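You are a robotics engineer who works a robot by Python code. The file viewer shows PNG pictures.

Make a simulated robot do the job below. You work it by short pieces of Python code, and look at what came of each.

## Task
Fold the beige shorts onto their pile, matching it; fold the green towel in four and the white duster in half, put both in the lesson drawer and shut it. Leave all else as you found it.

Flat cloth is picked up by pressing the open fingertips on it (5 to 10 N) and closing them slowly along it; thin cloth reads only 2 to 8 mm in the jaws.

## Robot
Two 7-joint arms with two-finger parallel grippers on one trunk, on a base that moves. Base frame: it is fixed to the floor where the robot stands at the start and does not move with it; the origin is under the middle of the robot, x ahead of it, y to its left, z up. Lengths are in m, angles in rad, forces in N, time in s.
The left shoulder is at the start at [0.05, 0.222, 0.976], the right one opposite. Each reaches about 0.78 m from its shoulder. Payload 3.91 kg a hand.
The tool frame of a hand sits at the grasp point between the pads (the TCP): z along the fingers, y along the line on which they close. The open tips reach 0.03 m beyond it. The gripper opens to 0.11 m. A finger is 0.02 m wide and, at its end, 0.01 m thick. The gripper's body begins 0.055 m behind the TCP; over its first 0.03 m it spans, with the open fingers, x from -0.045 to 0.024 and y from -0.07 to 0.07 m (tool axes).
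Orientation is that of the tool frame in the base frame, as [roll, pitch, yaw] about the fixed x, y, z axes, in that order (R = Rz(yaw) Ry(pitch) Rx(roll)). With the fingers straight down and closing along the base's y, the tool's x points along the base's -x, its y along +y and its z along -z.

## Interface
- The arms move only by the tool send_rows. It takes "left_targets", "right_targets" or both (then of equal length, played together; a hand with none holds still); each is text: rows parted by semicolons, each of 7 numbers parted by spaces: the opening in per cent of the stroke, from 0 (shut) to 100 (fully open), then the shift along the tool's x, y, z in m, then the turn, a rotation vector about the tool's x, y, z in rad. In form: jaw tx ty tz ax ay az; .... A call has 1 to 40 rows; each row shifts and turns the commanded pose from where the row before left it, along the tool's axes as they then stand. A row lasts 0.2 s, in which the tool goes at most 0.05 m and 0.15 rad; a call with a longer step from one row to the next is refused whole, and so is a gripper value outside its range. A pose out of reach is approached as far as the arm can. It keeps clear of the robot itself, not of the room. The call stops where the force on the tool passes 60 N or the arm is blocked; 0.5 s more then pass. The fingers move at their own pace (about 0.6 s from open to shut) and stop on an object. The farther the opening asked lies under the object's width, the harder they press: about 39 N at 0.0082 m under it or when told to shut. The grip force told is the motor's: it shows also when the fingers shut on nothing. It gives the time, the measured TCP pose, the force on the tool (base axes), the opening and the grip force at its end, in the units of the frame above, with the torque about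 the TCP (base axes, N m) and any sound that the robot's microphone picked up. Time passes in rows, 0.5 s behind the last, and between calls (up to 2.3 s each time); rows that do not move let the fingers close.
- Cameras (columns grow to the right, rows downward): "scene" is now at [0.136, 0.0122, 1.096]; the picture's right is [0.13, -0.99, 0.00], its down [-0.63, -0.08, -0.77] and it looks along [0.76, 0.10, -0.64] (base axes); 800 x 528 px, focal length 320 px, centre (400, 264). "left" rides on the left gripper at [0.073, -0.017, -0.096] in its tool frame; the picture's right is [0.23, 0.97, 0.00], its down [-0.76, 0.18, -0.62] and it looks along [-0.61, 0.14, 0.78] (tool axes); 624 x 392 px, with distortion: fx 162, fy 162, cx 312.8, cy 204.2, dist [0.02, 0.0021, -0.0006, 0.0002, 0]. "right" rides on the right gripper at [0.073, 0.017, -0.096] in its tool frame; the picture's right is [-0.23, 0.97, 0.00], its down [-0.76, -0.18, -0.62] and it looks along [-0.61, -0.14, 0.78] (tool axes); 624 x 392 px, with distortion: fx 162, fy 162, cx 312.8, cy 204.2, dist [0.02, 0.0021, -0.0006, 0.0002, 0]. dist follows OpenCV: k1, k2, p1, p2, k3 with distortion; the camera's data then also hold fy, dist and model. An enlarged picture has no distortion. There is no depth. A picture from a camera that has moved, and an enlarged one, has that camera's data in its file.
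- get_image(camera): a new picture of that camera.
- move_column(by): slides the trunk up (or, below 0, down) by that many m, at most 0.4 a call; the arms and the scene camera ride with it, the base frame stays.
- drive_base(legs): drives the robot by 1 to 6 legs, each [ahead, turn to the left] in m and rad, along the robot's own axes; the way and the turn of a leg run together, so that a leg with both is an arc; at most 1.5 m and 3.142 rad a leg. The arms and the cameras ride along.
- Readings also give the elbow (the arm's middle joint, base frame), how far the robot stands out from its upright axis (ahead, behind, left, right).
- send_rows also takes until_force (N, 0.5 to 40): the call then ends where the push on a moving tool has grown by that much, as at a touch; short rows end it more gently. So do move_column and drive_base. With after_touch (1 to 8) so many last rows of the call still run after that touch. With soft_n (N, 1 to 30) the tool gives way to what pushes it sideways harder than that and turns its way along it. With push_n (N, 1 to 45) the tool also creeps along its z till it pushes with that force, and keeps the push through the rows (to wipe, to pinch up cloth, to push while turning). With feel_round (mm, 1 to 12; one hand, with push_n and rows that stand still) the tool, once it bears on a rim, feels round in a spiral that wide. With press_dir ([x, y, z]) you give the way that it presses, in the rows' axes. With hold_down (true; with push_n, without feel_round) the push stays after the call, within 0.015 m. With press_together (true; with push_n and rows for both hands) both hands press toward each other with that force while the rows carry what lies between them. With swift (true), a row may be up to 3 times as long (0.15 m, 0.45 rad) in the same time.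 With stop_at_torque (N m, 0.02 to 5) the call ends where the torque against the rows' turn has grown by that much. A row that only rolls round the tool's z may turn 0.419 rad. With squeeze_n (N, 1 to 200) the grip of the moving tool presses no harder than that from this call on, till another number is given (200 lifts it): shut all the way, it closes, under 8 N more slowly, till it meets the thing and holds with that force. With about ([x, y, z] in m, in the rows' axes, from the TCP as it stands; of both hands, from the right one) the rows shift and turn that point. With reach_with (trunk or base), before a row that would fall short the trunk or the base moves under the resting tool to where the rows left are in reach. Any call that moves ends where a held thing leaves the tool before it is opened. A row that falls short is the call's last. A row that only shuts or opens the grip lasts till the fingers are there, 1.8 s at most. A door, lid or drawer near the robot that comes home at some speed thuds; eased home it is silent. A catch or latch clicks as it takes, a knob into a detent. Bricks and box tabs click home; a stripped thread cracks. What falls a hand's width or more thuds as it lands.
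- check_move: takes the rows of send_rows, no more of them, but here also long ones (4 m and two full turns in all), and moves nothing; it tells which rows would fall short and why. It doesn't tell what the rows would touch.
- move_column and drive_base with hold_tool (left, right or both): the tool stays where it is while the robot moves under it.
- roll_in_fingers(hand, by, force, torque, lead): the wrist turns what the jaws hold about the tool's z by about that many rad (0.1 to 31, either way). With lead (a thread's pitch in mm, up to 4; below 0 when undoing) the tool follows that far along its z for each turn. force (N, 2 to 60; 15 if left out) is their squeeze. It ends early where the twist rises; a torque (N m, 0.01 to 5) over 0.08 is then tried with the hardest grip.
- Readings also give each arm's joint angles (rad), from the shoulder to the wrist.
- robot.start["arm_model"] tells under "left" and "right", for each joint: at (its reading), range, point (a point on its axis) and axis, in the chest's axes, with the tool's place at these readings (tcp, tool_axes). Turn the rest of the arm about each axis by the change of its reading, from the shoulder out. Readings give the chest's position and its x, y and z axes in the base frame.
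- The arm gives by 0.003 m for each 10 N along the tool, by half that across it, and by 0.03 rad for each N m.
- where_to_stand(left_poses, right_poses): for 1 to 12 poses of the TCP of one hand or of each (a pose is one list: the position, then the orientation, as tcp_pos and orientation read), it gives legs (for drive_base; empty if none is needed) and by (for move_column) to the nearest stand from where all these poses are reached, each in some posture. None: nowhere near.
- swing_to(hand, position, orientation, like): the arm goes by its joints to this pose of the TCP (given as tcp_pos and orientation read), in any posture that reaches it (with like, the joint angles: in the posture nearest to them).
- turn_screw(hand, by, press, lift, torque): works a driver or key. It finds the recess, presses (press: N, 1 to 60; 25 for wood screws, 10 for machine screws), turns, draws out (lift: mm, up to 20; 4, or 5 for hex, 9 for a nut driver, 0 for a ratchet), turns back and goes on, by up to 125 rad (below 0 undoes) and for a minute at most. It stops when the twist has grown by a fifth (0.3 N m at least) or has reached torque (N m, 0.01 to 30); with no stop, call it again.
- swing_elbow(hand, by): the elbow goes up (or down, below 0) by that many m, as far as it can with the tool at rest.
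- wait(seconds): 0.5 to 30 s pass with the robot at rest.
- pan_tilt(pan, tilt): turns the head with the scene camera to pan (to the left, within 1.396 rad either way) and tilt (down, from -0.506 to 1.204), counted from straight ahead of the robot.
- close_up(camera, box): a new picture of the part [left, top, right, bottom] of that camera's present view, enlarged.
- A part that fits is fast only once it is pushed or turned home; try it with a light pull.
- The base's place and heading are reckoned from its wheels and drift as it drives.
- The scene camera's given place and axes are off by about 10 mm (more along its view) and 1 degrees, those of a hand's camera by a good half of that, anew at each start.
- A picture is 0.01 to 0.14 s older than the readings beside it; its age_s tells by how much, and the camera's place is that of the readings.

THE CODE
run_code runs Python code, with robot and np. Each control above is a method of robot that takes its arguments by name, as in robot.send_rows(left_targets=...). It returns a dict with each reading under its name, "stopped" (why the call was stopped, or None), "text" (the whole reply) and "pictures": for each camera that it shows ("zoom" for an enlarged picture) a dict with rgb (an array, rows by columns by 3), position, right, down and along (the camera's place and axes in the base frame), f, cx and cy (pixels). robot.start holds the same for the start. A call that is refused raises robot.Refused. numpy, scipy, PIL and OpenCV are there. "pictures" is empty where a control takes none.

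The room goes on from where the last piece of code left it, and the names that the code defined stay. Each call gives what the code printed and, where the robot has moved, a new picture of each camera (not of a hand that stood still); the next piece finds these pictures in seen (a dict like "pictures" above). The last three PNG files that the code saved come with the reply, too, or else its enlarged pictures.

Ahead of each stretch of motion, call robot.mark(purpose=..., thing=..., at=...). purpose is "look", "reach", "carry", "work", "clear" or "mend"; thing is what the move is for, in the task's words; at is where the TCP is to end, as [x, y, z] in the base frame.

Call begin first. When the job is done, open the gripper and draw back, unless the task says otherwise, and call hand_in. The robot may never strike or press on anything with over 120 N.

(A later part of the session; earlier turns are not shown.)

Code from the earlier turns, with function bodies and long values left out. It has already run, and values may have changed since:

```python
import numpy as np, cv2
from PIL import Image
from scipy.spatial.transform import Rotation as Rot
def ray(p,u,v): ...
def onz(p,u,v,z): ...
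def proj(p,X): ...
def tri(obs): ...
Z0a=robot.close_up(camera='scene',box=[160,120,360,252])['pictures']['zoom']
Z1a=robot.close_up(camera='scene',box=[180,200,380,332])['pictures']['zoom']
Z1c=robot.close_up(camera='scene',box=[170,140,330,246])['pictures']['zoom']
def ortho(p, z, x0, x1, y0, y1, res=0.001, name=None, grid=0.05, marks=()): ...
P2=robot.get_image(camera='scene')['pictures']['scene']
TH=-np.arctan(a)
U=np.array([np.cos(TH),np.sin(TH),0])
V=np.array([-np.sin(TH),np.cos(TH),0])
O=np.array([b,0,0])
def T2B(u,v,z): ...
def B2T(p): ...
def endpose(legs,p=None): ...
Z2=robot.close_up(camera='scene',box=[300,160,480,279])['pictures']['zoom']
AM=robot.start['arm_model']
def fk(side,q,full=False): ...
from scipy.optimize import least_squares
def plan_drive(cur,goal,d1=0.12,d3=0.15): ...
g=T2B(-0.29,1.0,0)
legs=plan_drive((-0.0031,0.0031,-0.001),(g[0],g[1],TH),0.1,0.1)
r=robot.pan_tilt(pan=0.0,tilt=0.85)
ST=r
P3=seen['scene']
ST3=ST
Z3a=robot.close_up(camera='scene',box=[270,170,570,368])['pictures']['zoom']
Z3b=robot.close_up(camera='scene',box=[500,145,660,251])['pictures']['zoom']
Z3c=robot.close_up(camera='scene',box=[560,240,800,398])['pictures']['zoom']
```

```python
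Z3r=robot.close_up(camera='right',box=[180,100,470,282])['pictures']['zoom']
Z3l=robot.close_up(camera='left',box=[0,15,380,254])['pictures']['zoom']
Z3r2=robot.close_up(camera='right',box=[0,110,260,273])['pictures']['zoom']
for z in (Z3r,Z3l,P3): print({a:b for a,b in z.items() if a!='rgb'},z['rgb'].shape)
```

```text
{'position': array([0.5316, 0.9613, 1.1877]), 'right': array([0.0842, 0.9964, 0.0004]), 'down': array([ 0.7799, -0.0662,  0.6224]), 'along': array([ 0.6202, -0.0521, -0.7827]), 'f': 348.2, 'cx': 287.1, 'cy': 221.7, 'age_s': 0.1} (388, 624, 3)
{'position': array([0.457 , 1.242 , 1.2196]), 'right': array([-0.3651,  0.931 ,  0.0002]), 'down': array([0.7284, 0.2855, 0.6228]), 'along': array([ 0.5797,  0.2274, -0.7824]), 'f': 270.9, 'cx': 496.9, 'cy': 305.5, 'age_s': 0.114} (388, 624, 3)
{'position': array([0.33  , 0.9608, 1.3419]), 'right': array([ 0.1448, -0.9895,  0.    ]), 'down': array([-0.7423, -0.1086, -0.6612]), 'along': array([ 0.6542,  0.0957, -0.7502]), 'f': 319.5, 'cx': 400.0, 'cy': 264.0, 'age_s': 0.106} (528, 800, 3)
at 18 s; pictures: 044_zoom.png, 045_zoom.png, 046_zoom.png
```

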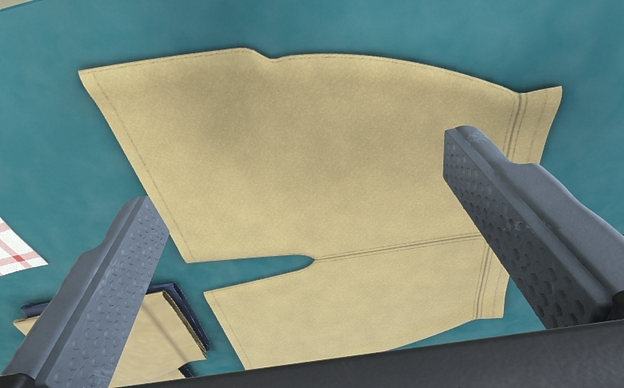

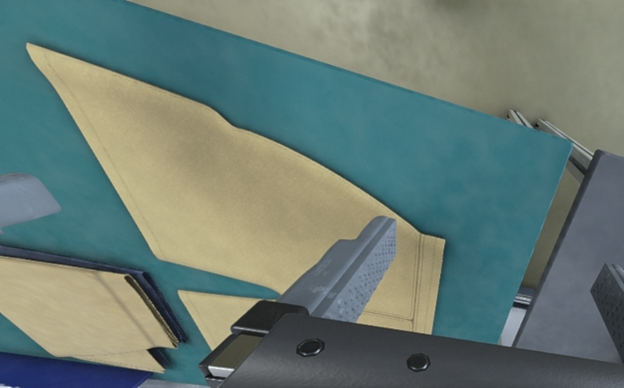

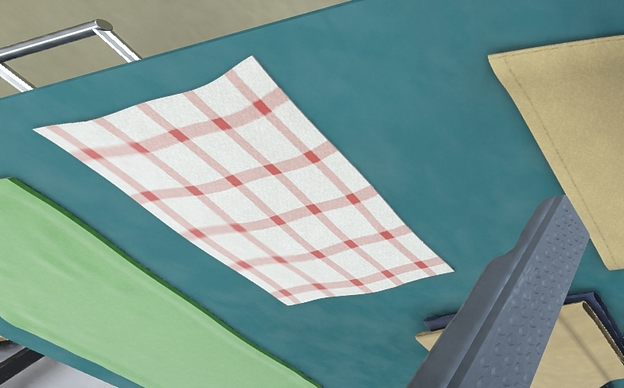

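```python
CAL={'scene':np.zeros(6),'left':np.zeros(6),'right':np.zeros(6)}
def fix(p,cam,c=None):
    c=CAL[cam] if c is None else c
    M=np.stack([p['right'],p['down'],p['along']],1)
    M2=M@Rot.from_rotvec(c[:3]).as_matrix()
    q=dict(p);q['right'],q['down'],q['along']=M2[:,0],M2[:,1],M2[:,2];q['position']=np.array(p['position'])+M@c[3:]
    return q
def pose(st,s): return np.array(st[s+'_tcp_pos'],float),Rot.from_euler('xyz',st[s+'_orientation']).as_matrix()
OBS={
 'hemN':[('scene',Z3a,730,510),('right',Z3r,79,71),('left',Z3l,26,43),('right',Z3r2,488,56)],
 'waistN':[('scene',Z3a,52,342),('right',Z3r,562,87),('left',Z3l,445,240)],
 'waistF':[('scene',Z3a,146,35),('right',Z3r,502,318)],
 'crotch':[('scene',Z3a,427,176),('right',Z3r,315,260)],
 'inN':[('scene',Z3a,644,207),('right',Z3r,185,262),('left',Z3l,156,258),('right',Z3r2,609,269)],
 'inF':[('scene',Z3a,628,154),('right',Z3r,204,293),('left',Z3l,178,290)],
 'dNL':[('scene',Z3c,394,506),('right',Z3r2,252,56)],
 'dFL':[('scene',Z3c,155,79),('right',Z3r2,454,271),('right',Z3r,48,264)],
 'dFR':[('scene',Z3c,567,77),('right',Z3r2,288,305)],
 'd11':[('scene',Z3c,420,428),('right',Z3r2,262,106)],
 'd33':[('scene',Z3c,496,240),('right',Z3r2,280,220)],
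 'tNL':[('scene',P3,176,387),('left',Z3l,573,141)],
 'a1':[('scene',Z0a,211,107),('scene',Z1a,257,130)],'a2':[('scene',Z0a,658,105),('scene',Z1a,628,125)],'a3':[('scene',Z0a,560,318),('scene',Z1a,566,388)],'a4':[('scene',Z0a,419,281),('scene',Z1a,451,344)],
}
ZOFF={'hemN':.004,'waistN':.004,'waistF':.004,'crotch':.004,'inN':.004,'inF':.004,'dNL':.002,'dFL':.002,'dFR':.002,'d11':.002,'d33':.002,'tNL':0,'a1':.002,'a2':.002,'a3':.002,'a4':.002}
pr,Rr=pose(ST3,'right')
KNOWN=[('scene',Z3a,305,227,pr+Rr@[0.007,0.06,0.03],4.),('scene',Z3a,578,228,pr+Rr@[0.007,-0.06,0.03],4.)]
def bundle(zprior=None):
    names=list(OBS);cams=['scene','left','right']
    X0=[tri([(p,u,v) for c,p,u,v in OBS[n]])[0] for n in names]
    x0=np.concatenate([np.zeros(18),[0.8],np.ravel(X0)])
    def f(x):
        C={c:x[6*i:6*i+6] for i,c in enumerate(cams)};res=[]
        for c in cams:
            k=1 if c=='scene' else 0.6
            res+=list(C[c][:3]/(0.012*k))+list(C[c][3:]/(0.008*k))
        for i,n in enumerate(names):
            X=x[19+3*i:22+3*i]
            for c,p,u,v in OBS[n]: res+=list((proj(fix(p,c,C[c]),X)[0,:2]-[u,v])/1.2)
            if n in ZOFF: res.append((X[2]-x[18]-ZOFF[n])/0.002)
        for c,p,u,v,X,sg in KNOWN: res+=list((proj(fix(p,c,C[c]),X)[0,:2]-[u,v])/sg)
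        if zprior: res.append((x[18]-zprior)/0.001)
        return np.array(res)
    s=least_squares(f,x0,loss='soft_l1')
    for i,c in enumerate(cams): CAL[c]=s.x[6*i:6*i+6]
    print('cost',s.cost,'n',len(s.fun),'max',np.abs(s.fun).max(),'table z',s.x[18]);print(CAL)
    return s.x[18],{n:s.x[19+3*i:22+3*i] for i,n in enumerate(names)}
ZT,PT=bundle()
for n in PT: print(n,PT[n],B2T(PT[n]))
e=np.array([onz(fix(P3,'scene'),u,v,ZT) for u,v in [(177,387),(400,394),(620,400),(790,406)]]);print(e,[B2T(x) for x in e])
```

```text
cost 6.81839292680462 n 116 max 1.7142945820085458 table z 0.8044352279954115
{'scene': array([-0.0012, -0.004 , -0.0086,  0.0049, -0.0037,  0.0016]), 'left': array([-0.0061, -0.0029, -0.0025,  0.0012,  0.0034, -0.0019]), 'right': array([ 0.0032, -0.0015,  0.0036, -0.0009, -0.0041,  0.0082])}
hemN [0.6134 0.7426 0.8086] [0.0541 0.7414 0.8086]
waistN [0.6723 1.2349 0.8087] [0.172  1.2231 0.8087]
waistF [1.0703 1.2878 0.8085] [0.5734 1.2276 0.8085]
crotch [0.9    0.9696 0.8084] [0.366  0.9322 0.8084]
inN [0.888  0.7782 0.8093] [0.3311 0.7437 0.8093]
inF [0.9593 0.7877 0.8076] [0.403  0.7446 0.8076]
dNL [0.5945 0.5284 0.8065] [0.0096 0.5311 0.8065]
dFL [0.8745 0.5702 0.8068] [0.2926 0.5388 0.8068]
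dFR [0.9198 0.2945 0.8068] [0.3042 0.2597 0.8068]
d11 [0.6395 0.4986 0.8067] [0.0507 0.4961 0.8067]
d33 [0.7731 0.4023 0.8052] [0.1717 0.3844 0.8052]
tNL [0.4735 1.3569 0.8043] [-0.0107  1.3681  0.8043]
a1 [0.8789 0.5851 0.8066] [0.2987 0.5531 0.8066]
a2 [0.9254 0.308  0.8062] [0.3115 0.2724 0.8062]
a3 [0.6477 0.2648 0.8066] [0.0306 0.2631 0.8066]
a4 [0.6748 0.3479 0.806 ] [0.0675 0.3422 0.806 ]
[[0.4734 1.3546 0.8044]
 [0.5198 0.9839 0.8044]
 [0.566  0.6267 0.8044]
 [0.5987 0.357  0.8044]] [array([-0.011 ,  1.3659,  0.8044]), array([-0.0096,  0.9923,  0.8044]), array([-0.0069,  0.6321,  0.8044]), array([-0.0069,  0.3605,  0.8044])]
at 18 s; pictures: none, as the robot has not moved
```

```python
def set_table(e):
    global TH,U,V,O
    a,b=np.polyfit(e[:,1],e[:,0],1);TH=-np.arctan(a)
    U=np.array([np.cos(TH),np.sin(TH),0]);V=np.array([-np.sin(TH),np.cos(TH),0]);O=np.array([b,0,0]);print('TH',TH,'O',O)
set_table(e)
def top(ps,z,u0,u1,v0,v1,res=0.001,name='top.png',grid=0.05,marks=()):
    us=np.arange(u1,u0,-res); vs=np.arange(v1,v0,-res)
    A,B=np.meshgrid(us,vs,indexing='ij')
    X=O+A.reshape(-1,1)*U+B.reshape(-1,1)*V+[0,0,z]
    im=np.zeros(A.shape+(3,),np.uint8)
    for p in (ps if isinstance(ps,list) else [ps]):
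        uv=proj(p,X);uv[uv[:,2]<0.01,:2]=-1e4
        mu=uv[:,0].reshape(A.shape).astype(np.float32);mv=uv[:,1].reshape(A.shape).astype(np.float32)
        w=cv2.remap(np.ascontiguousarray(p['rgb']),mu,mv,cv2.INTER_CUBIC);h,wd=p['rgb'].shape[:2]
        ok=(mu>1)&(mu<wd-2)&(mv>1)&(mv<h-2);im[ok]=w[ok]
    if grid:
        ov=im.copy();gu=np.arange(np.ceil(u0/grid)*grid,u1,grid);gv=np.arange(np.ceil(v0/grid)*grid,v1,grid)
        for x in gu: r=int(round((u1-x)/res)); cv2.line(ov,(0,r),(im.shape[1],r),(255,255,255),1)
        for y in gv: c=int(round((v1-y)/res)); cv2.line(ov,(c,0),(c,im.shape[0]),(255,255,255),1)
        im=cv2.addWeighted(ov,0.22,im,0.78,0)
        for x in gu: r=int(round((u1-x)/res)); cv2.putText(im,'%.2f'%x,(0,r-2),0,0.4,(255,255,0),1)
        for y in gv: c=int(round((v1-y)/res)); cv2.putText(im,'%.2f'%y,(c+2,12),0,0.38,(255,255,0),1)
    for m in marks: cv2.drawMarker(im,(int(round((v1-m[1])/res)),int(round((u1-m[0])/res))),(255,0,255),cv2.MARKER_CROSS,10,1)
    if name: Image.fromarray(im).save(name)
    return im
S=lambda p:fix(p,'scene')
top([S(P3),S(Z3a),S(Z3b),S(Z3c)],ZT+0.004,-0.03,0.78,0.2,1.35,0.001,'top.png')
for n in PT: print(n,B2T(PT[n]))
print(B2T(list(ST3['robot x, y, heading'][:2])+[0]),ST3['robot x, y, heading'][2]-TH)
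z=robot.close_up(camera='scene',box=[400,310,500,376])
z=robot.close_up(camera='scene',box=[275,270,375,336])
```

```text
TH 0.1253725900223691 O [0.6442 0.     0.    ]
hemN [0.0623 0.7406 0.8086]
waistN [0.1824 1.2217 0.8087]
waistF [0.5838 1.2244 0.8085]
crotch [0.375  0.93   0.8084]
inN [0.3392 0.7416 0.8093]
inF [0.4112 0.7422 0.8076]
dNL [0.0168 0.5304 0.8065]
dFL [0.2998 0.5369 0.8068]
dFR [0.3102 0.2577 0.8068]
d11 [0.0577 0.4953 0.8067]
d33 [0.1782 0.3831 0.8052]
tNL [0.0003 1.3676 0.8043]
a1 [0.306  0.5511 0.8066]
a2 [0.3175 0.2704 0.8062]
a3 [0.0366 0.2623 0.8066]
a4 [0.0739 0.3413 0.806 ]
[-0.3189  0.9884  0.    ] 0.016627409977630875
at 18 s; pictures: top.png
```

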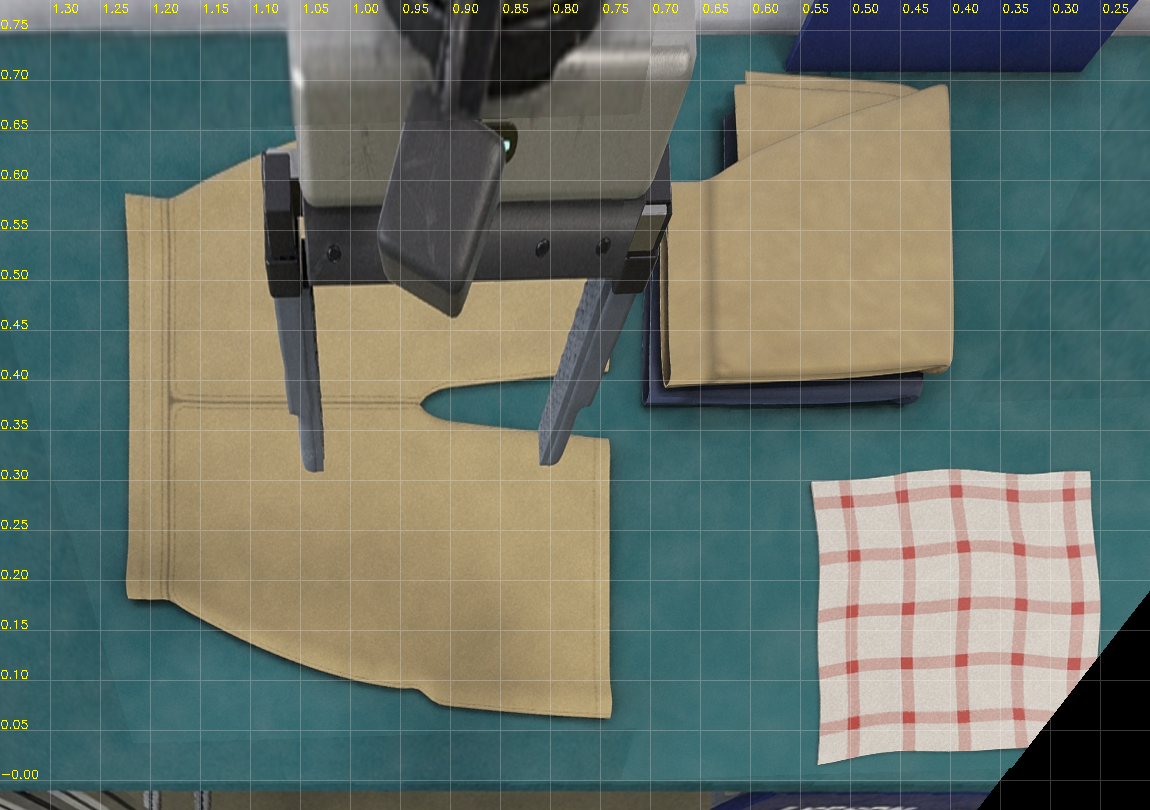

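```python
from scipy.interpolate import CubicSpline, PchipInterpolator
from scipy.spatial.transform import Slerp
def RT(yaw=0,fwd=0,left=0):
    """tool orientation in the table frame (deg): yaw about vertical; then fingers lean toward +u (fwd) and +v (left)"""
    R0=np.array([[-1,0,0],[0,1,0],[0,0,-1]],float)
    lean=Rot.from_rotvec(np.radians([left,-fwd,0])).as_matrix()
    return Rot.from_euler('z',TH).as_matrix()@lean@Rot.from_euler('z',yaw,degrees=True).as_matrix()@R0
def keep(r):
    global ST
    if 'left_tcp_pos' in r: ST=r
    return r
def jaw_now(s): return float(np.clip(ST[s+'_grip_width']/0.11*100,0,100))
JAW={'left':100.,'right':100.}
def sample(s,wps,n,ease=True,times=None):
    """wps: list of (pos_base,R,jaw); smooth path from the present pose"""
    p0,R0=pose(ST,s);P=np.array([p0]+[w[0] for w in wps]);Rs=Rot.from_matrix([R0]+[w[1] for w in wps]);J=[JAW[s]]+[w[2] for w in wps]
    if times is None:
        d=np.linalg.norm(np.diff(P,axis=0),axis=1)+0.15*(Rs[:-1].inv()*Rs[1:]).magnitude()+1e-4
        t=np.concatenate([[0],np.cumsum(d)])
    else: t=np.concatenate([[0],times]).astype(float)
    t=t/t[-1]
    x=np.arange(1,n+1)/n
    if ease: x=0.45*x+0.55*(x*x*(3-2*x))
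    x=np.clip(x,0,1)
    f=PchipInterpolator(t,P,axis=0);sl=Slerp(t,Rs)
    return [(f(a),sl(a).as_matrix(),float(np.interp(a,t,J))) for a in x]
def torows(s,ps):
    p,R=pose(ST,s);out=[];mx=0
    for q,Q,j in ps:
        t=R.T@(q-p);a=Rot.from_matrix(R.T@Q).as_rotvec()
        mx=max(mx,np.linalg.norm(t)/0.05,np.linalg.norm(a)/0.15)
        out.append('%.1f '%j+' '.join('%.5f'%x for x in list(t)+list(a)));p,R=q,Q
    return '; '.join(out),mx
def build(L=None,R=None,n=None,speed=0.85,**k):
    hs={s:w for s,w in (('left',L),('right',R)) if w is not None}
    m=n or 2
    while True:
        ps={s:sample(s,w,m,**k) for s,w in hs.items()};rows={s:torows(s,ps[s]) for s in hs}
        mx=max(v[1] for v in rows.values())
        if mx<=(0.99 if n else speed) or m>=40: break
        m+=1
    return {s+'_targets':rows[s][0] for s in hs},ps,m
def brief(r):
    print('t',r['t'],'stopped',r['stopped'])
    for s in ('left','right'):
        p,R=pose(r,s);print(s,B2T(p),'z-axis',np.round([R[:,2]@U,R[:,2]@V,R[2,2]],3),'F',r[s+'_wrist_force'],'w',r[s+'_grip_width'],'gf',r[s+'_grip_force'],'q',r[s+'_joint angles'])
    b=r['robot x, y, heading'];print('base',B2T([b[0],b[1],0])[:2],round(b[2]-TH,3),'chest z',r['chest position'][2],'out',r['stands out'])
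    known=('t:','left_','right_','trunk travel','robot x','stands out','chest ','head pan')
    for l in r['text'].split('\n'):
        if not l.startswith(known): print('  >',l)
def go(L=None,R=None,n=None,speed=0.85,check=False,ease=True,times=None,**kw):
    rows,ps,m=build(L,R,n,speed,ease=ease,times=times)
    if check:
        r=robot.check_move(**rows);print(m,'rows:',r['text']);return r
    r=keep(robot.send_rows(**rows,**kw))
    for s in ps: JAW[s]=ps[s][-1][2]
    brief(r);return r
def W(u,v,z,R,j): return (T2B(u,v,z),R,j)
def mark(p,t,u,v,z): robot.mark(purpose=p,thing=t,at=[round(float(x),3) for x in T2B(u,v,z)])
Lw=[W(0.21,1.207,0.94,RT(-85),50),W(0.22,1.203,0.855,RT(-90),46)]
Rw=[W(0.10,0.775,0.94,RT(85),50),W(0.102,0.763,0.855,RT(90),46)]
go(Lw,Rw,check=True,times=[0.78,1])
```

```text
20 rows: left hand would fall short: row 11, 12, 13, 14, 15, 16, 17, 18, 19, 20 (row 11: joint 1, 2 at its end (1 is at the shoulder); short by 0.012 m and 0.07 rad; another posture of the arm reaches the last pose; with reach_with the robot looks for a place from which the rows are in reach)
right hand would fall short: row 11, 12, 13, 14, 15, 16, 17, 18 (row 11: joint 7 at its end (1 is at the shoulder); short by 0.016 m and 0.105 rad; another posture of the arm reaches the last pose; with reach_with the robot looks for a place from which the rows are in reach)
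at 18 s; pictures: scene
```

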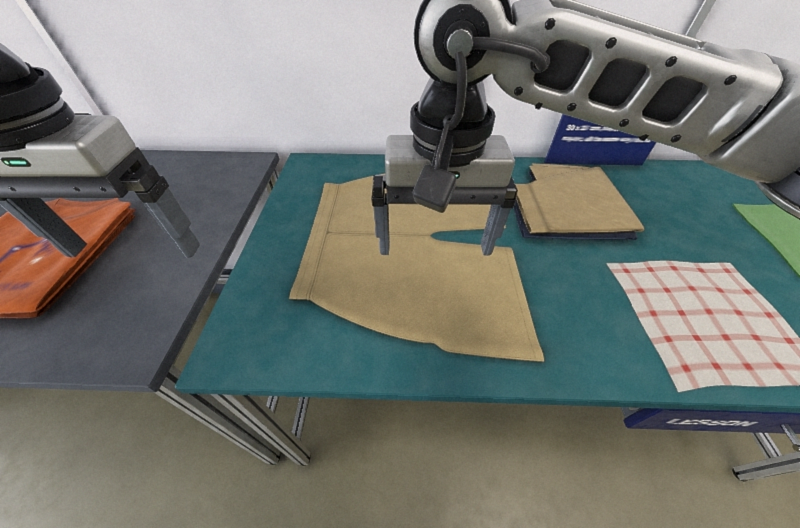

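```python
LIM={s:np.array(AM[s]['range']) for s in AM}
def chest(st=None,base=None):
    if base is None:
        st=st or ST; return np.array(st['chest position']),Rot.from_euler('z',st['robot x, y, heading'][2]).as_matrix()
    u,v,h,z=base; return T2B(u,v,z),Rot.from_euler('z',TH+np.radians(h)).as_matrix()
def ik(s,p,R,q0,base=None,w=0.02,it=150):
    c,C=chest(base=base);pt=C.T@(p-c);Rt=C.T@R;q=np.array(q0,float);lo,hi=LIM[s][:,0]+0.03,LIM[s][:,1]-0.03
    def f(q):
        a,A=fk(s,q);m=np.maximum(0,0.3-np.minimum(q-lo,hi-q))
        return np.concatenate([(a-pt)*10,Rot.from_matrix(A@Rt.T).as_rotvec()*3,w*(q-q0),0.05*m])
    r=least_squares(f,np.clip(q,lo+1e-3,hi-1e-3),bounds=(lo,hi),max_nfev=it)
    a,A,pts,_=fk(s,r.x,True)
    return r.x,np.linalg.norm(a-pt),Rot.from_matrix(A@Rt.T).magnitude(),np.array([B2T(c+C@x) for x in pts])
def chain(s,q,items):
    for (u,v,z,R,base) in items:
        q,e,a,pts=ik(s,T2B(u,v,z),R,q,base)
        print(s[0],(u,v,z),base,'q',np.round(q,2),'err %.3f %.3f'%(e,a),'elbow',np.round(pts[3],2))
    return q
b0=(-0.319,0.988,1,1.236);b1=(-0.16,0.99,5,1.236)
for q in ([1.3,0.4,1.35,1.2,1.578,1.6,1.7],[1.3,0.4,1.35,1.2,-1.578,-1.6,-1.4]):
    chain('left',q,[(0.22,1.203,0.86,RT(-90),b0),(0.08,1.203,1.0,RT(-90),b0),(0.36,1.203,0.86,RT(-90),b1),(0.36,0.96,0.86,RT(0),b1)]);print()
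for q,y in (([1.513,0.4,-1.353,1.801,-1.578,1.773,-1.747],-90),([1.513,0.4,-1.353,1.801,-1.578,1.773,-1.747],90),([1.513,0.4,-1.353,1.801,1.56,-1.773,1.4],90)):
    chain('right',q,[(0.102,0.763,0.86,RT(y),b0),(-0.02,0.763,1.0,RT(y),b0),(0.44,0.763,0.86,RT(y),b1),(0.25,0.96,0.86,RT(0),b1)]);print()
chain('left',ST['left_joint angles'],[(0.22,1.203,0.86,RT(-90),b0),(0.36,1.203,0.86,RT(-90),b1)])
```

```text
l (0.22, 1.203, 0.86) (-0.319, 0.988, 1, 1.236) q [ 0.81 -0.37  0.67  1.05  2.44  1.61  1.23] err 0.000 0.000 elbow [-0.06  1.12  1.05]
l (0.08, 1.203, 1.0) (-0.319, 0.988, 1, 1.236) q [ 0.35 -0.37  0.21  1.94  2.63  1.98  1.16] err 0.067 0.183 elbow [-0.16  1.11  0.98]
l (0.36, 1.203, 0.86) (-0.16, 0.99, 5, 1.236) q [ 0.71 -0.32  0.35  1.07  2.67  1.69  1.34] err 0.000 0.000 elbow [0.08 1.15 1.03]
l (0.36, 0.96, 0.86) (-0.16, 0.99, 5, 1.236) q [ 1.27 -0.37  2.54  0.24  0.85  1.11  2.97] err 0.084 0.341 elbow [0.14 1.14 1.14]

l (0.22, 1.203, 0.86) (-0.319, 0.988, 1, 1.236) q [ 0.81 -0.37  0.67  1.05 -0.7  -1.61 -1.91] err 0.000 0.000 elbow [-0.06  1.12  1.05]
l (0.08, 1.203, 1.0) (-0.319, 0.988, 1, 1.236) q [ 0.35 -0.37  0.21  1.93 -0.52 -1.98 -1.98] err 0.067 0.183 elbow [-0.16  1.11  0.98]
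l (0.36, 1.203, 0.86) (-0.16, 0.99, 5, 1.236) q [ 0.68 -0.22  0.17  1.07 -0.28 -1.73 -1.7 ] err 0.000 0.000 elbow [0.07 1.17 1.02]
l (0.36, 0.96, 0.86) (-0.16, 0.99, 5, 1.236) q [ 1.06 -0.37 -0.98  0.41  0.69 -1.4   0.62] err 0.001 0.002 elbow [0.12 1.11 1.11]

r (0.102, 0.763, 0.86) (-0.319, 0.988, 1, 1.236) q [ 1.    0.86 -1.43  1.72 -1.99  1.34 -0.67] err 0.000 0.000 elbow [-0.09  0.56  1.13]
r (-0.02, 0.763, 1.0) (-0.319, 0.988, 1, 1.236) q [ 1.14  1.18 -1.31  2.4  -1.78  1.6  -0.36] err 0.000 0.000 elbow [-0.14  0.5   1.19]
r (0.44, 0.763, 0.86) (-0.16, 0.99, 5, 1.236) q [ 1.16  0.45 -1.37  0.72 -1.83  1.31 -1.22] err 0.000 0.000 elbow [0.17 0.68 1.13]
r (0.25, 0.96, 0.86) (-0.16, 0.99, 5, 1.236) q [ 1.15  0.42 -1.66  1.63 -1.97  1.35 -1.79] err 0.000 0.000 elbow [0.17 0.69 1.12]

r (0.102, 0.763, 0.86) (-0.319, 0.988, 1, 1.236) q [ 1.72  0.58 -2.54  1.95 -2.1   0.75 -2.97] err 0.044 0.207 elbow [-0.01  0.62  1.26]
r (-0.02, 0.763, 1.0) (-0.319, 0.988, 1, 1.236) q [ 2.17  0.72 -2.54  2.48 -1.81  0.97 -2.97] err 0.040 0.126 elbow [-0.06  0.58  1.35]
r (0.44, 0.763, 0.86) (-0.16, 0.99, 5, 1.236) q [ 1.65  0.52 -2.54  1.55 -2.12  0.57 -2.97] err 0.078 0.431 elbow [0.18 0.66 1.24]
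r (0.25, 0.96, 0.86) (-0.16, 0.99, 5, 1.236) q [ 1.59  0.26 -2.24  1.63 -1.59  0.9  -1.68] err 0.000 0.000 elbow [0.21 0.74 1.23]

r (0.102, 0.763, 0.86) (-0.319, 0.988, 1, 1.236) q [ 1.23  0.86 -1.75  1.72  1.27 -1.19 -0.61] err 0.000 0.000 elbow [-0.07  0.56  1.16]
r (-0.02, 0.763, 1.0) (-0.319, 0.988, 1, 1.236) q [ 1.44  1.2  -1.63  2.4   1.4  -1.48 -0.34] err 0.000 0.000 elbow [-0.13  0.5   1.22]
r (0.44, 0.763, 0.86) (-0.16, 0.99, 5, 1.236) q [ 1.24  0.45 -1.58  0.72  1.49 -1.24 -1.2 ] err 0.000 0.000 elbow [0.18 0.68 1.14]
r (0.25, 0.96, 0.86) (-0.16, 0.99, 5, 1.236) q [ 0.91  0.41 -1.34  1.63  0.97 -1.55  1.25] err 0.000 0.000 elbow [0.14 0.69 1.07]

l (0.22, 1.203, 0.86) (-0.319, 0.988, 1, 1.236) q [-1.12  2.54  0.48  1.68  1.96 -0.62 -0.88] err 0.113 0.145 elbow [-0.04  1.38  1.33]
l (0.36, 1.203, 0.86) (-0.16, 0.99, 5, 1.236) q [-1.12  2.54  0.54  1.74  1.89 -0.63 -0.84] err 0.125 0.162 elbow [0.09 1.4  1.33]
at 18 s; pictures: none, as the robot has not moved
```

```python
q0=np.array(ST['left_joint angles']);c,C=chest()
for y,seed in ((-90,[1.2,0.45,-1.4,1.05,-1.3,-1.3,1.0]),(90,[1.2,0.45,-1.4,1.05,1.9,1.3,1.0]),(-90,[1.2,0.45,-1.4,1.05,1.9,1.3,-2.1]),(90,[1.2,0.45,-1.4,1.05,-1.3,-1.3,-2.1])):
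    q,e,a,pts=ik('left',T2B(0.21,1.205,0.93),RT(y),seed)
    print(y,np.round(q,2),round(e,3))
    for t in np.linspace(0,1,7):
        p,R=fk('left',q0+(q-q0)*t);print('    ',B2T(c+C@p),np.round((C@R)[:,2],2))
    chain('left',q,[(0.22,1.203,0.84,RT(y),b0),(0.08,1.203,1.0,RT(y),b0),(0.36,1.203,0.86,RT(y),b1),(0.36,1.0,0.86,RT(0),b1)]);print()
```

```text
-90 [ 0.93  0.45 -0.83  1.26  0.89 -1.74 -1.06] 0.0
     [0.043  1.2725 1.1237] [ 0. -0. -1.]
     [0.0629 1.3832 1.127 ] [ 0.14 -0.   -0.99]
     [0.0616 1.4543 1.0811] [ 0.19 -0.04 -0.98]
     [0.0729 1.4618 1.0057] [ 0.17 -0.12 -0.98]
     [0.1091 1.4072 0.9389] [ 0.09 -0.19 -0.98]
     [0.1602 1.3123 0.9104] [ 0.01 -0.16 -0.99]
     [0.21  1.205 0.93 ] [ 0.  0. -1.]
l (0.22, 1.203, 0.84) (-0.319, 0.988, 1, 1.236) q [ 0.87  0.35 -0.88  0.99  0.82 -1.5  -1.16] err 0.000 0.000 elbow [-0.05  1.3   1.06]
l (0.08, 1.203, 1.0) (-0.319, 0.988, 1, 1.236) q [ 0.98  0.84 -1.01  1.98  1.26 -1.81 -0.6 ] err 0.000 0.000 elbow [-0.09  1.42  1.13]
l (0.36, 1.203, 0.86) (-0.16, 0.99, 5, 1.236) q [ 1.02  0.39 -1.19  1.07  1.05 -1.45 -1.04] err 0.000 0.000 elbow [0.11 1.33 1.09]
l (0.36, 1.0, 0.86) (-0.16, 0.99, 5, 1.236) q [ 1.04 -0.18 -1.14  0.67  0.85 -1.45  0.68] err 0.000 0.000 elbow [0.13 1.17 1.1 ]

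90 [ 1.73  0.45 -2.29  1.26  1.96 -1.01  2.19] 0.0
     [0.043  1.2725 1.1237] [ 0. -0. -1.]
     [0.0466 1.3733 1.1028] [ 0.13 -0.18 -0.98]
     [0.0485 1.3938 1.0304] [ 0.2  -0.4  -0.89]
     [0.0738 1.3303 0.9541] [ 0.17 -0.58 -0.8 ]
     [0.105  1.2343 0.9085] [ 0.02 -0.62 -0.78]
     [0.1393 1.1789 0.8933] [-0.09 -0.43 -0.9 ]
     [0.21  1.205 0.93 ] [ 0. -0. -1.]
l (0.22, 1.203, 0.84) (-0.319, 0.988, 1, 1.236) q [ 1.47  0.36 -2.25  0.99  1.93 -0.93  2.1 ] err 0.000 0.000 elbow [0.01 1.31 1.2 ]
l (0.08, 1.203, 1.0) (-0.319, 0.988, 1, 1.236) q [ 1.98  0.8  -2.25  1.98  1.7  -1.12  2.6 ] err 0.000 0.000 elbow [-0.07  1.42  1.31]
l (0.36, 1.203, 0.86) (-0.16, 0.99, 5, 1.236) q [ 1.48  0.35 -2.14  1.07  1.8  -1.01  2.17] err 0.000 0.000 elbow [0.15 1.33 1.2 ]
l (0.36, 1.0, 0.86) (-0.16, 0.99, 5, 1.236) q [ 1.35 -0.18 -2.01  0.67  1.75 -1.15  0.77] err 0.000 0.000 elbow [0.16 1.17 1.16]

-90 [ 1.73  0.45 -2.29  1.26  1.96 -1.01 -0.95] 0.0
     [0.043  1.2725 1.1237] [ 0. -0. -1.]
     [0.0466 1.3733 1.1028] [ 0.13 -0.18 -0.98]
     [0.0485 1.3939 1.0305] [ 0.2  -0.4  -0.89]
     [0.0738 1.3305 0.9541] [ 0.17 -0.58 -0.8 ]
     [0.105  1.2346 0.9086] [ 0.02 -0.62 -0.79]
     [0.1394 1.1791 0.8933] [-0.09 -0.43 -0.9 ]
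     [0.21  1.205 0.93 ] [ 0. -0. -1.]
l (0.22, 1.203, 0.84) (-0.319, 0.988, 1, 1.236) q [ 1.47  0.36 -2.25  0.99  1.93 -0.93 -1.04] err 0.000 0.000 elbow [0.01 1.31 1.2 ]
l (0.08, 1.203, 1.0) (-0.319, 0.988, 1, 1.236) q [ 1.98  0.8  -2.25  1.98  1.7  -1.12 -0.54] err 0.000 0.000 elbow [-0.07  1.42  1.31]
l (0.36, 1.203, 0.86) (-0.16, 0.99, 5, 1.236) q [ 1.48  0.35 -2.14  1.07  1.8  -1.01 -0.97] err 0.000 0.000 elbow [0.15 1.33 1.2 ]
l (0.36, 1.0, 0.86) (-0.16, 0.99, 5, 1.236) q [ 1.38 -0.19 -2.11  0.67  1.86 -1.12  0.76] err 0.000 0.000 elbow [0.16 1.17 1.17]

90 [ 1.87  0.42 -2.54  1.81  1.18 -0.68 -2.97] 0.074
     [0.043  1.2725 1.1237] [ 0. -0. -1.]
     [0.0423 1.368  1.0888] [ 0.16 -0.1  -0.98]
     [0.0454 1.3656 1.0108] [ 0.24 -0.27 -0.93]
     [0.0685 1.2749 0.944 ] [ 0.24 -0.42 -0.88]
     [0.0832 1.164  0.9104] [ 0.17 -0.45 -0.88]
     [0.0935 1.1154 0.8908] [ 0.16 -0.27 -0.95]
     [0.1484 1.171  0.9059] [ 0.32  0.08 -0.94]
l (0.22, 1.203, 0.84) (-0.319, 0.988, 1, 1.236) q [ 1.64  0.39 -2.54  1.6   1.05 -0.58 -2.97] err 0.066 0.360 elbow [0.01 1.32 1.24]
l (0.08, 1.203, 1.0) (-0.319, 0.988, 1, 1.236) q [ 2.14  0.53 -2.54  2.24  1.34 -0.83 -2.97] err 0.059 0.238 elbow [-0.05  1.36  1.36]
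l (0.36, 1.203, 0.86) (-0.16, 0.99, 5, 1.236) q [ 1.7   0.32 -2.54  1.66  1.1  -0.6  -2.97] err 0.067 0.356 elbow [0.15 1.32 1.26]
l (0.36, 1.0, 0.86) (-0.16, 0.99, 5, 1.236) q [ 1.5  -0.3  -2.54  0.67 -0.78  0.98 -2.48] err 0.000 0.000 elbow [0.16 1.14 1.2 ]
at 18 s; pictures: none, as the robot has not moved
```

```python
def eul(R): return [float(x) for x in Rot.from_matrix(R).as_euler('xyz')]
def swing(s,u,v,z,R,like):
    r=keep(robot.swing_to(hand=s,position=[float(x) for x in T2B(u,v,z)],orientation=eul(R),like=[float(x) for x in like]));brief(r);return r
mark('reach','the beige shorts, near waist corner',0.215,1.204,0.92)
swing('left',0.215,1.204,0.92,RT(-90),[1.2,0.45,-1.4,1.26,1.3,-1.4,-1.0])
Lw=[W(0.217,1.204,0.89,RT(-90),55),W(0.22,1.203,0.855,RT(-90),46)]
Rw=[W(0.10,0.775,0.94,RT(-85),55),W(0.102,0.763,0.855,RT(-90),46)]
r=go(Lw,Rw,check=True,times=[0.78,1])
if 'short' not in r['text']:
    mark('reach','the beige shorts, near waist and hem corners',0.102,0.763,0.855)
    go(Lw,Rw,times=[0.78,1])
```

```text
t 21.7 stopped None
left [0.2151 1.2035 0.9201] z-axis [ 0.002  0.002 -1.   ] F [2.8, 0.0, -2.0] w 0.11 gf 0.0 q [1.203, 0.545, -1.361, 1.21, 1.271, -1.471, -0.942]
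right [0.0819 0.9518 1.0919] z-axis [ 0. -0. -1.] F [-0.3, 0.1, 0.7] w 0.11 gf 0.1 q [1.513, 0.4, -1.353, 1.801, -1.578, 1.773, -1.747]
base [-0.3189  0.9884] 0.017 chest z 1.2357 out [0.61, 0.29, 0.43, 0.38]
20 rows: every row is in reach
t 26.3 stopped None
left [0.2196 1.2033 0.8547] z-axis [-0.006  0.002 -1.   ] F [2.1, 0.0, -1.6] w 0.05 gf 0.0 q [1.112, 0.459, -1.375, 1.026, 1.227, -1.353, -1.023]
right [0.1017 0.7634 0.8548] z-axis [-0.002  0.002 -1.   ] F [0.2, -0.6, 0.4] w 0.0514 gf 0.1 q [1.056, 0.869, -1.517, 1.716, -1.957, 1.286, -0.665]
base [-0.3189  0.9884] 0.017 chest z 1.2339 out [0.6, 0.29, 0.4, 0.5]
  > left joints allow a turn about the tool's z of: [1.92, -4.189]
  > right joints allow a turn about the tool's z of: [4.363, -2.443]
at 26 s; pictures: scene, right, left
```

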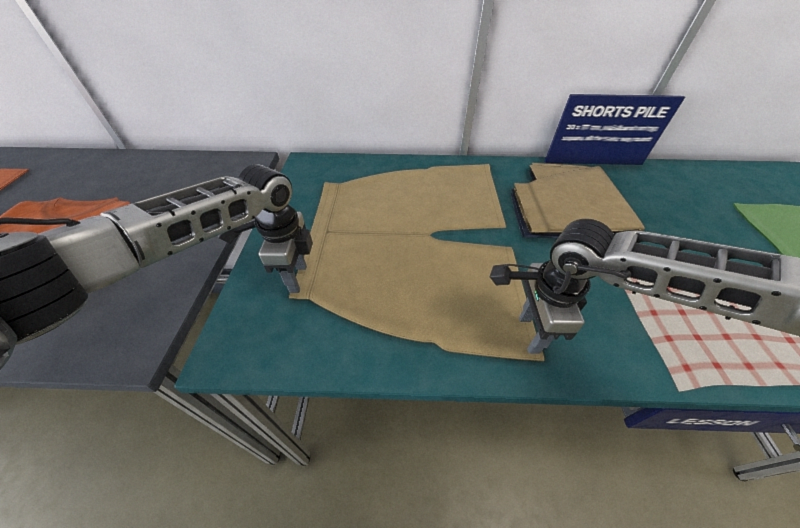

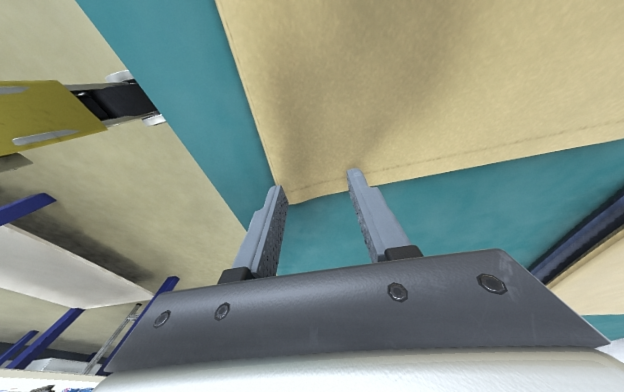

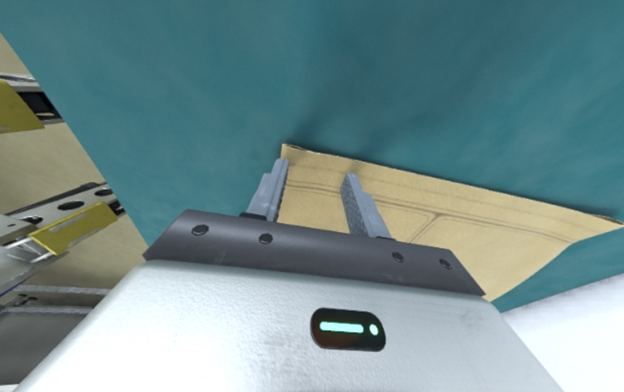

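```python
P4=seen['scene'];L4=seen['left'];R4=seen['right']
Z4=robot.close_up(camera='scene',box=[290,145,660,389])['pictures']['zoom']
def tips(s,st=None,z=None,w=None):
    st=st or ST;p,R=pose(st,s);w=st[s+'_grip_width'] if w is None else w
    out=[]
    for sg in (1,-1):
        for dx,dy in ((0.008,0),(-0.008,0),(0.008,0.008),(-0.008,0.008)):
            X=p+R@[dx,sg*(w/2+dy),0.03]
            if z: X=X+R[:,2]*(z-X[2])/R[2,2]
            out.append(B2T(X))
    return out
a=top(fix(L4,'left'),ZT+0.004,0.14,0.32,1.12,1.28,0.0004,None,0.02,tips('left'))
b=top(fix(R4,'right'),ZT+0.004,0.02,0.20,0.70,0.86,0.0004,None,0.02,tips('right'))
Image.fromarray(np.hstack([a[:450],b[:450]])).save('hands.png')
top([S(P4),S(Z4)],ZT+0.004,-0.03,0.78,0.35,1.3,0.001,'top.png')
zz=robot.close_up(camera='left',box=[260,120,400,208])['pictures']['zoom'];Image.fromarray(zz['rgb']).save('zl.png')
```

```text
at 26 s; pictures: hands.png, top.png, zl.png
```

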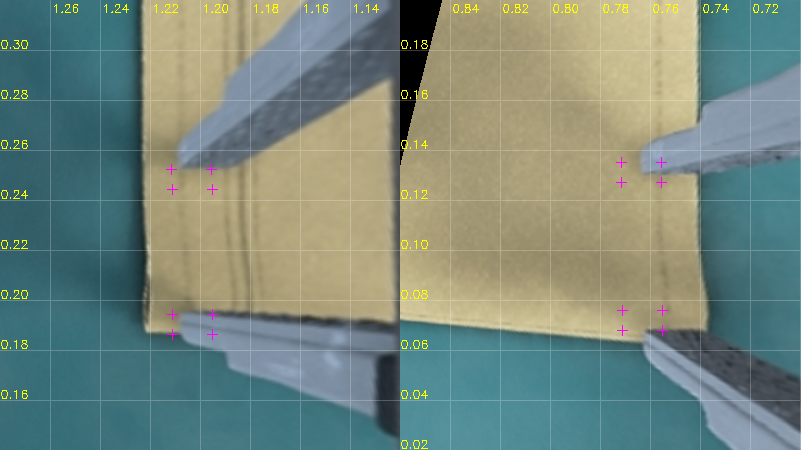

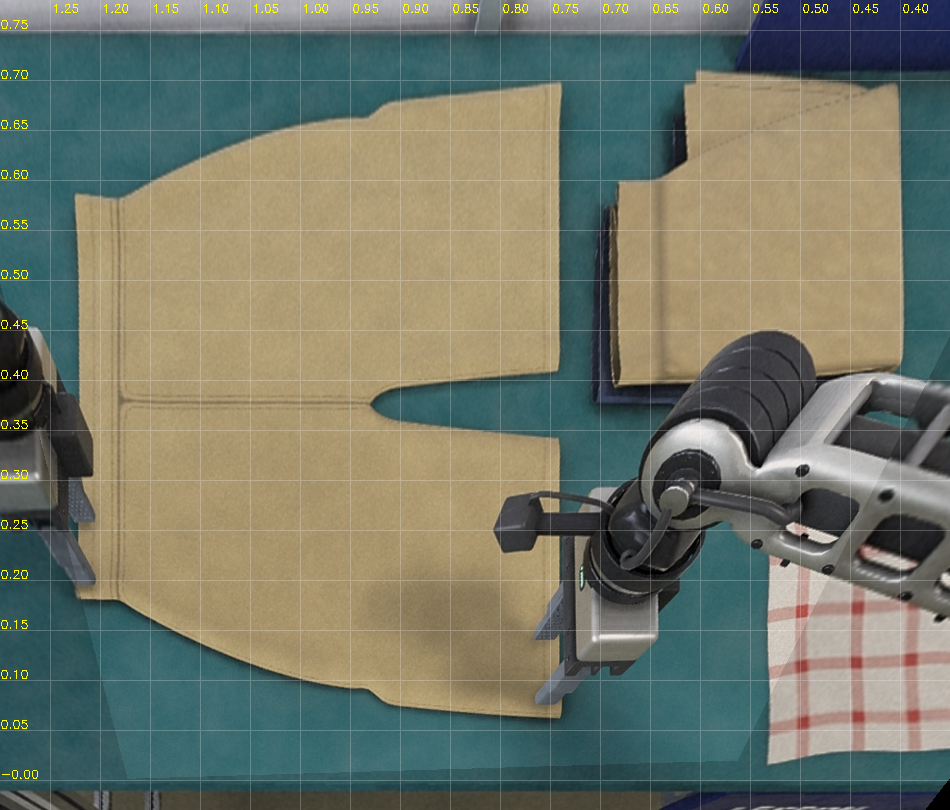

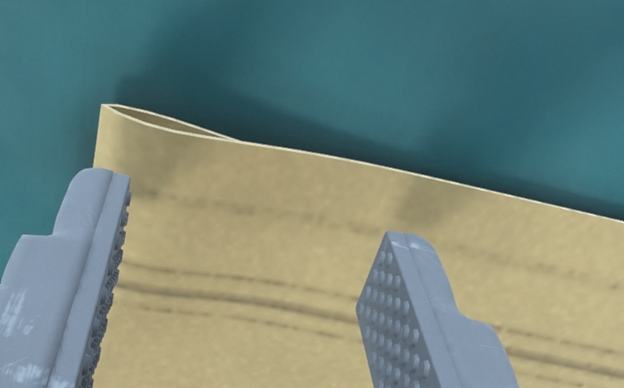

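```python
def still(j,n): return '; '.join(['%.1f 0 0 0 0 0 0'%j]*n)
def press(targets,force=7,nstill=6):
    # targets: side -> (u,v,z,R,jaw), a few mm over the cloth
    kw={}
    for s,(u,v,z,R,j) in targets.items():
        rows,_=torows(s,sample(s,[W(u,v,z,R,j)],2));kw[s+'_targets']=rows+'; '+still(j,nstill);JAW[s]=j
    r=keep(robot.send_rows(push_n=force,**kw));brief(r);return r
def shut(sides,force=7,step=5):
    j0=max(JAW[s] for s in sides);n=max(2,int(np.ceil((j0-13)/step)));kw={}
    for s in sides:
        js=list(np.linspace(JAW[s],13,n+1)[1:])+[0,0]
        kw[s+'_targets']='; '.join('%.1f 0 0 0 0 0 0'%j for j in js);JAW[s]=0
    r=keep(robot.send_rows(push_n=force,**kw));brief(r);return r
mark('reach','the beige shorts, near waist and hem corners',0.102,0.763,0.837)
press({'left':(0.223,1.202,0.845,RT(-90),46),'right':(0.103,0.763,0.845,RT(-90),46)})
A=robot.close_up(camera='left',box=[260,120,400,208])['pictures']['zoom']
mark('work','the beige shorts, pinch the corners',0.102,0.763,0.837)
shut(['left','right'])
B=robot.close_up(camera='left',box=[260,120,400,208])['pictures']['zoom']
Cc=robot.close_up(camera='right',box=[240,130,380,218])['pictures']['zoom']
```

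```text
t 28.6 stopped None
left [0.2236 1.202  0.8332] z-axis [ 0.004 -0.009 -1.   ] F [-0.6, 0.6, 7.4] w 0.05 gf 0.0 q [1.08, 0.417, -1.372, 0.935, 1.216, -1.297, -1.065]
right [0.103  0.7626 0.8327] z-axis [ 0.006 -0.    -1.   ] F [0.0, -0.5, 5.0] w 0.0511 gf 0.1 q [1.019, 0.843, -1.529, 1.658, -1.984, 1.239, -0.67]
base [-0.3189  0.9884] 0.017 chest z 1.2339 out [0.6, 0.29, 0.39, 0.5]
  > left joints allow a turn about the tool's z of: [1.92, -4.189]
  > right joints allow a turn about the tool's z of: [3.84, -2.443]
t 36.8 stopped None
left [0.2242 1.2003 0.8333] z-axis [ 0.009 -0.005 -1.   ] F [-0.3, -4.2, 7.0] w 0.006 gf 6.8 q [1.08, 0.414, -1.372, 0.941, 1.21, -1.295, -1.065]
right [0.1039 0.7637 0.8328] z-axis [ 0.009  0.004 -1.   ] F [1.3, 0.7, 6.4] w 0.0058 gf 6.6 q [1.018, 0.841, -1.527, 1.658, -1.988, 1.237, -0.674]
base [-0.3189  0.9884] 0.017 chest z 1.2339 out [0.6, 0.29, 0.39, 0.5]
  > left joints allow a turn about the tool's z of: [1.92, -4.189]
  > right joints allow a turn about the tool's z of: [3.84, -2.443]
at 37 s; pictures: scene, right, left, 058_zoom.png, 060_zoom.png, 061_zoom.png
```

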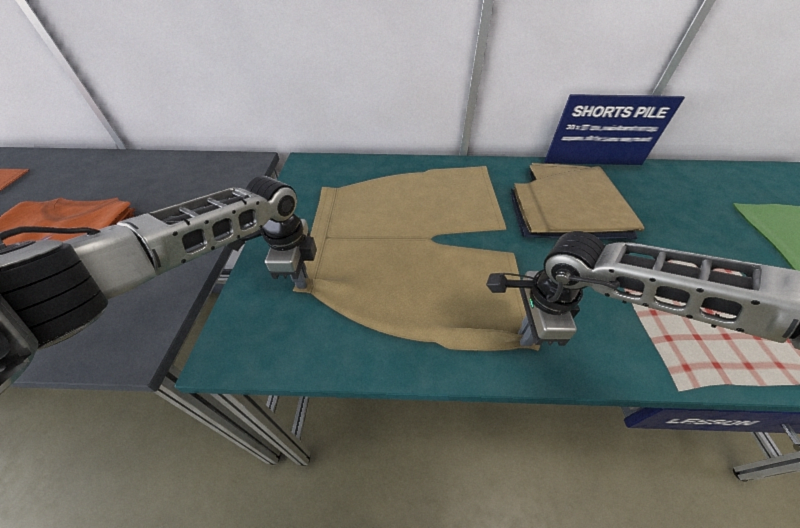

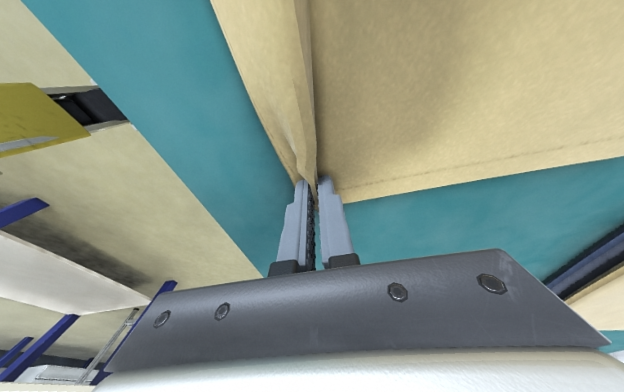

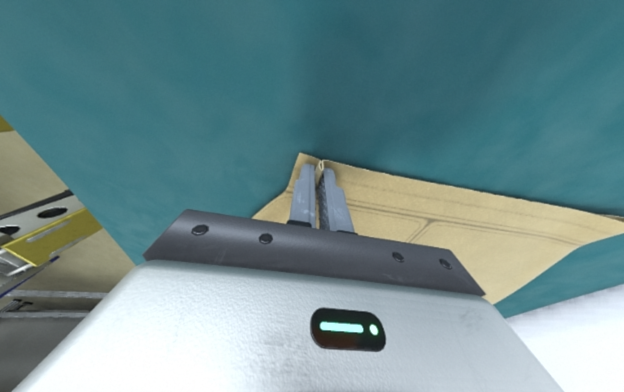

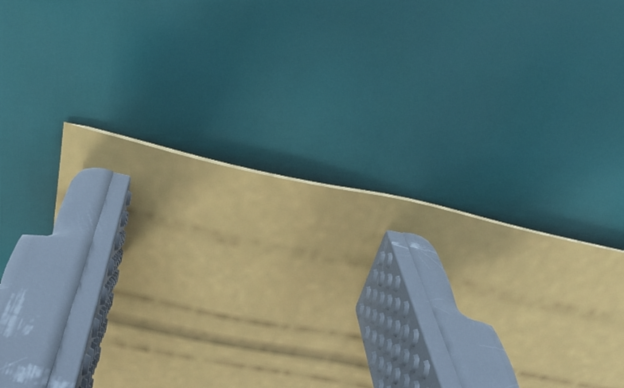

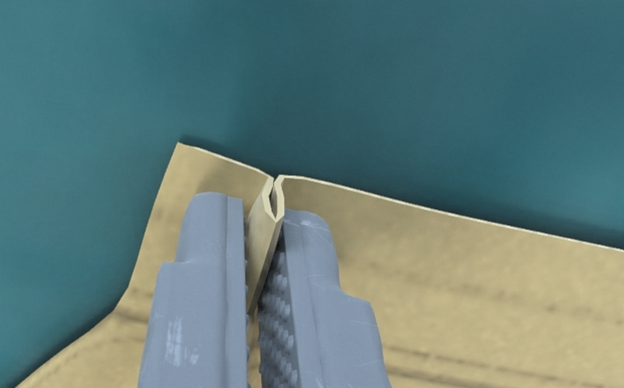

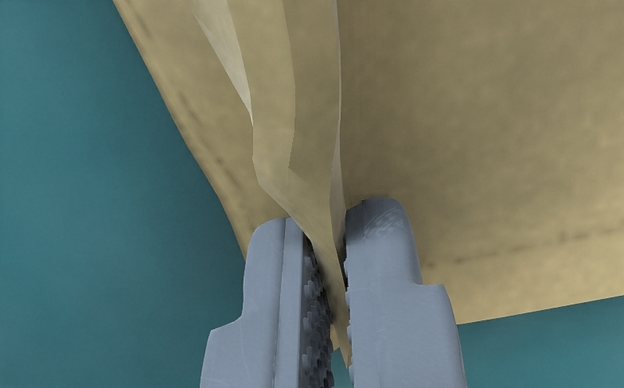

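```python
Lw=[W(0.205,1.2005,0.875,RT(-90),0),W(0.05,1.2005,0.895,RT(-90),0)]
Rw=[W(0.085,0.7635,0.875,RT(-90),0),W(-0.07,0.7635,0.90,RT(-90),0)]
r=go(Lw,Rw,check=True,n=12)
if 'every row' in r['text']:
    mark('work','the beige shorts, draw them within reach',-0.07,0.7635,0.90)
    go(Lw,Rw,n=12)
    P5=robot.get_image(camera='scene')['pictures']['scene']
    Z5=robot.close_up(camera='scene',box=[220,200,640,477])['pictures']['zoom']
    top([S(P5),S(Z5)],ZT+0.004,-0.1,0.78,0.35,1.35,0.001,'top.png')
```

```text
12 rows: every row is in reach
t 39.7 stopped None
left [0.0494 1.2015 0.892 ] z-axis [-0.004 -0.004 -1.   ] F [1.0, -0.1, -0.9] w 0.0056 gf 5.0 q [0.965, 0.902, -1.377, 1.962, 1.124, -1.445, -0.536]
right [-0.0702  0.7637  0.8973] z-axis [-0.002 -0.005 -1.   ] F [0.9, 0.7, -0.7] w 0.0054 gf 5.0 q [0.915, 1.201, -1.567, 2.414, -2.192, 1.363, -0.271]
base [-0.3189  0.9884] 0.017 chest z 1.2367 out [0.43, 0.29, 0.51, 0.55]
  > left joints allow a turn about the tool's z of: [2.443, -4.014]
  > right joints allow a turn about the tool's z of: [3.316, -2.793]
at 40 s; pictures: scene, right, left, top.png
```

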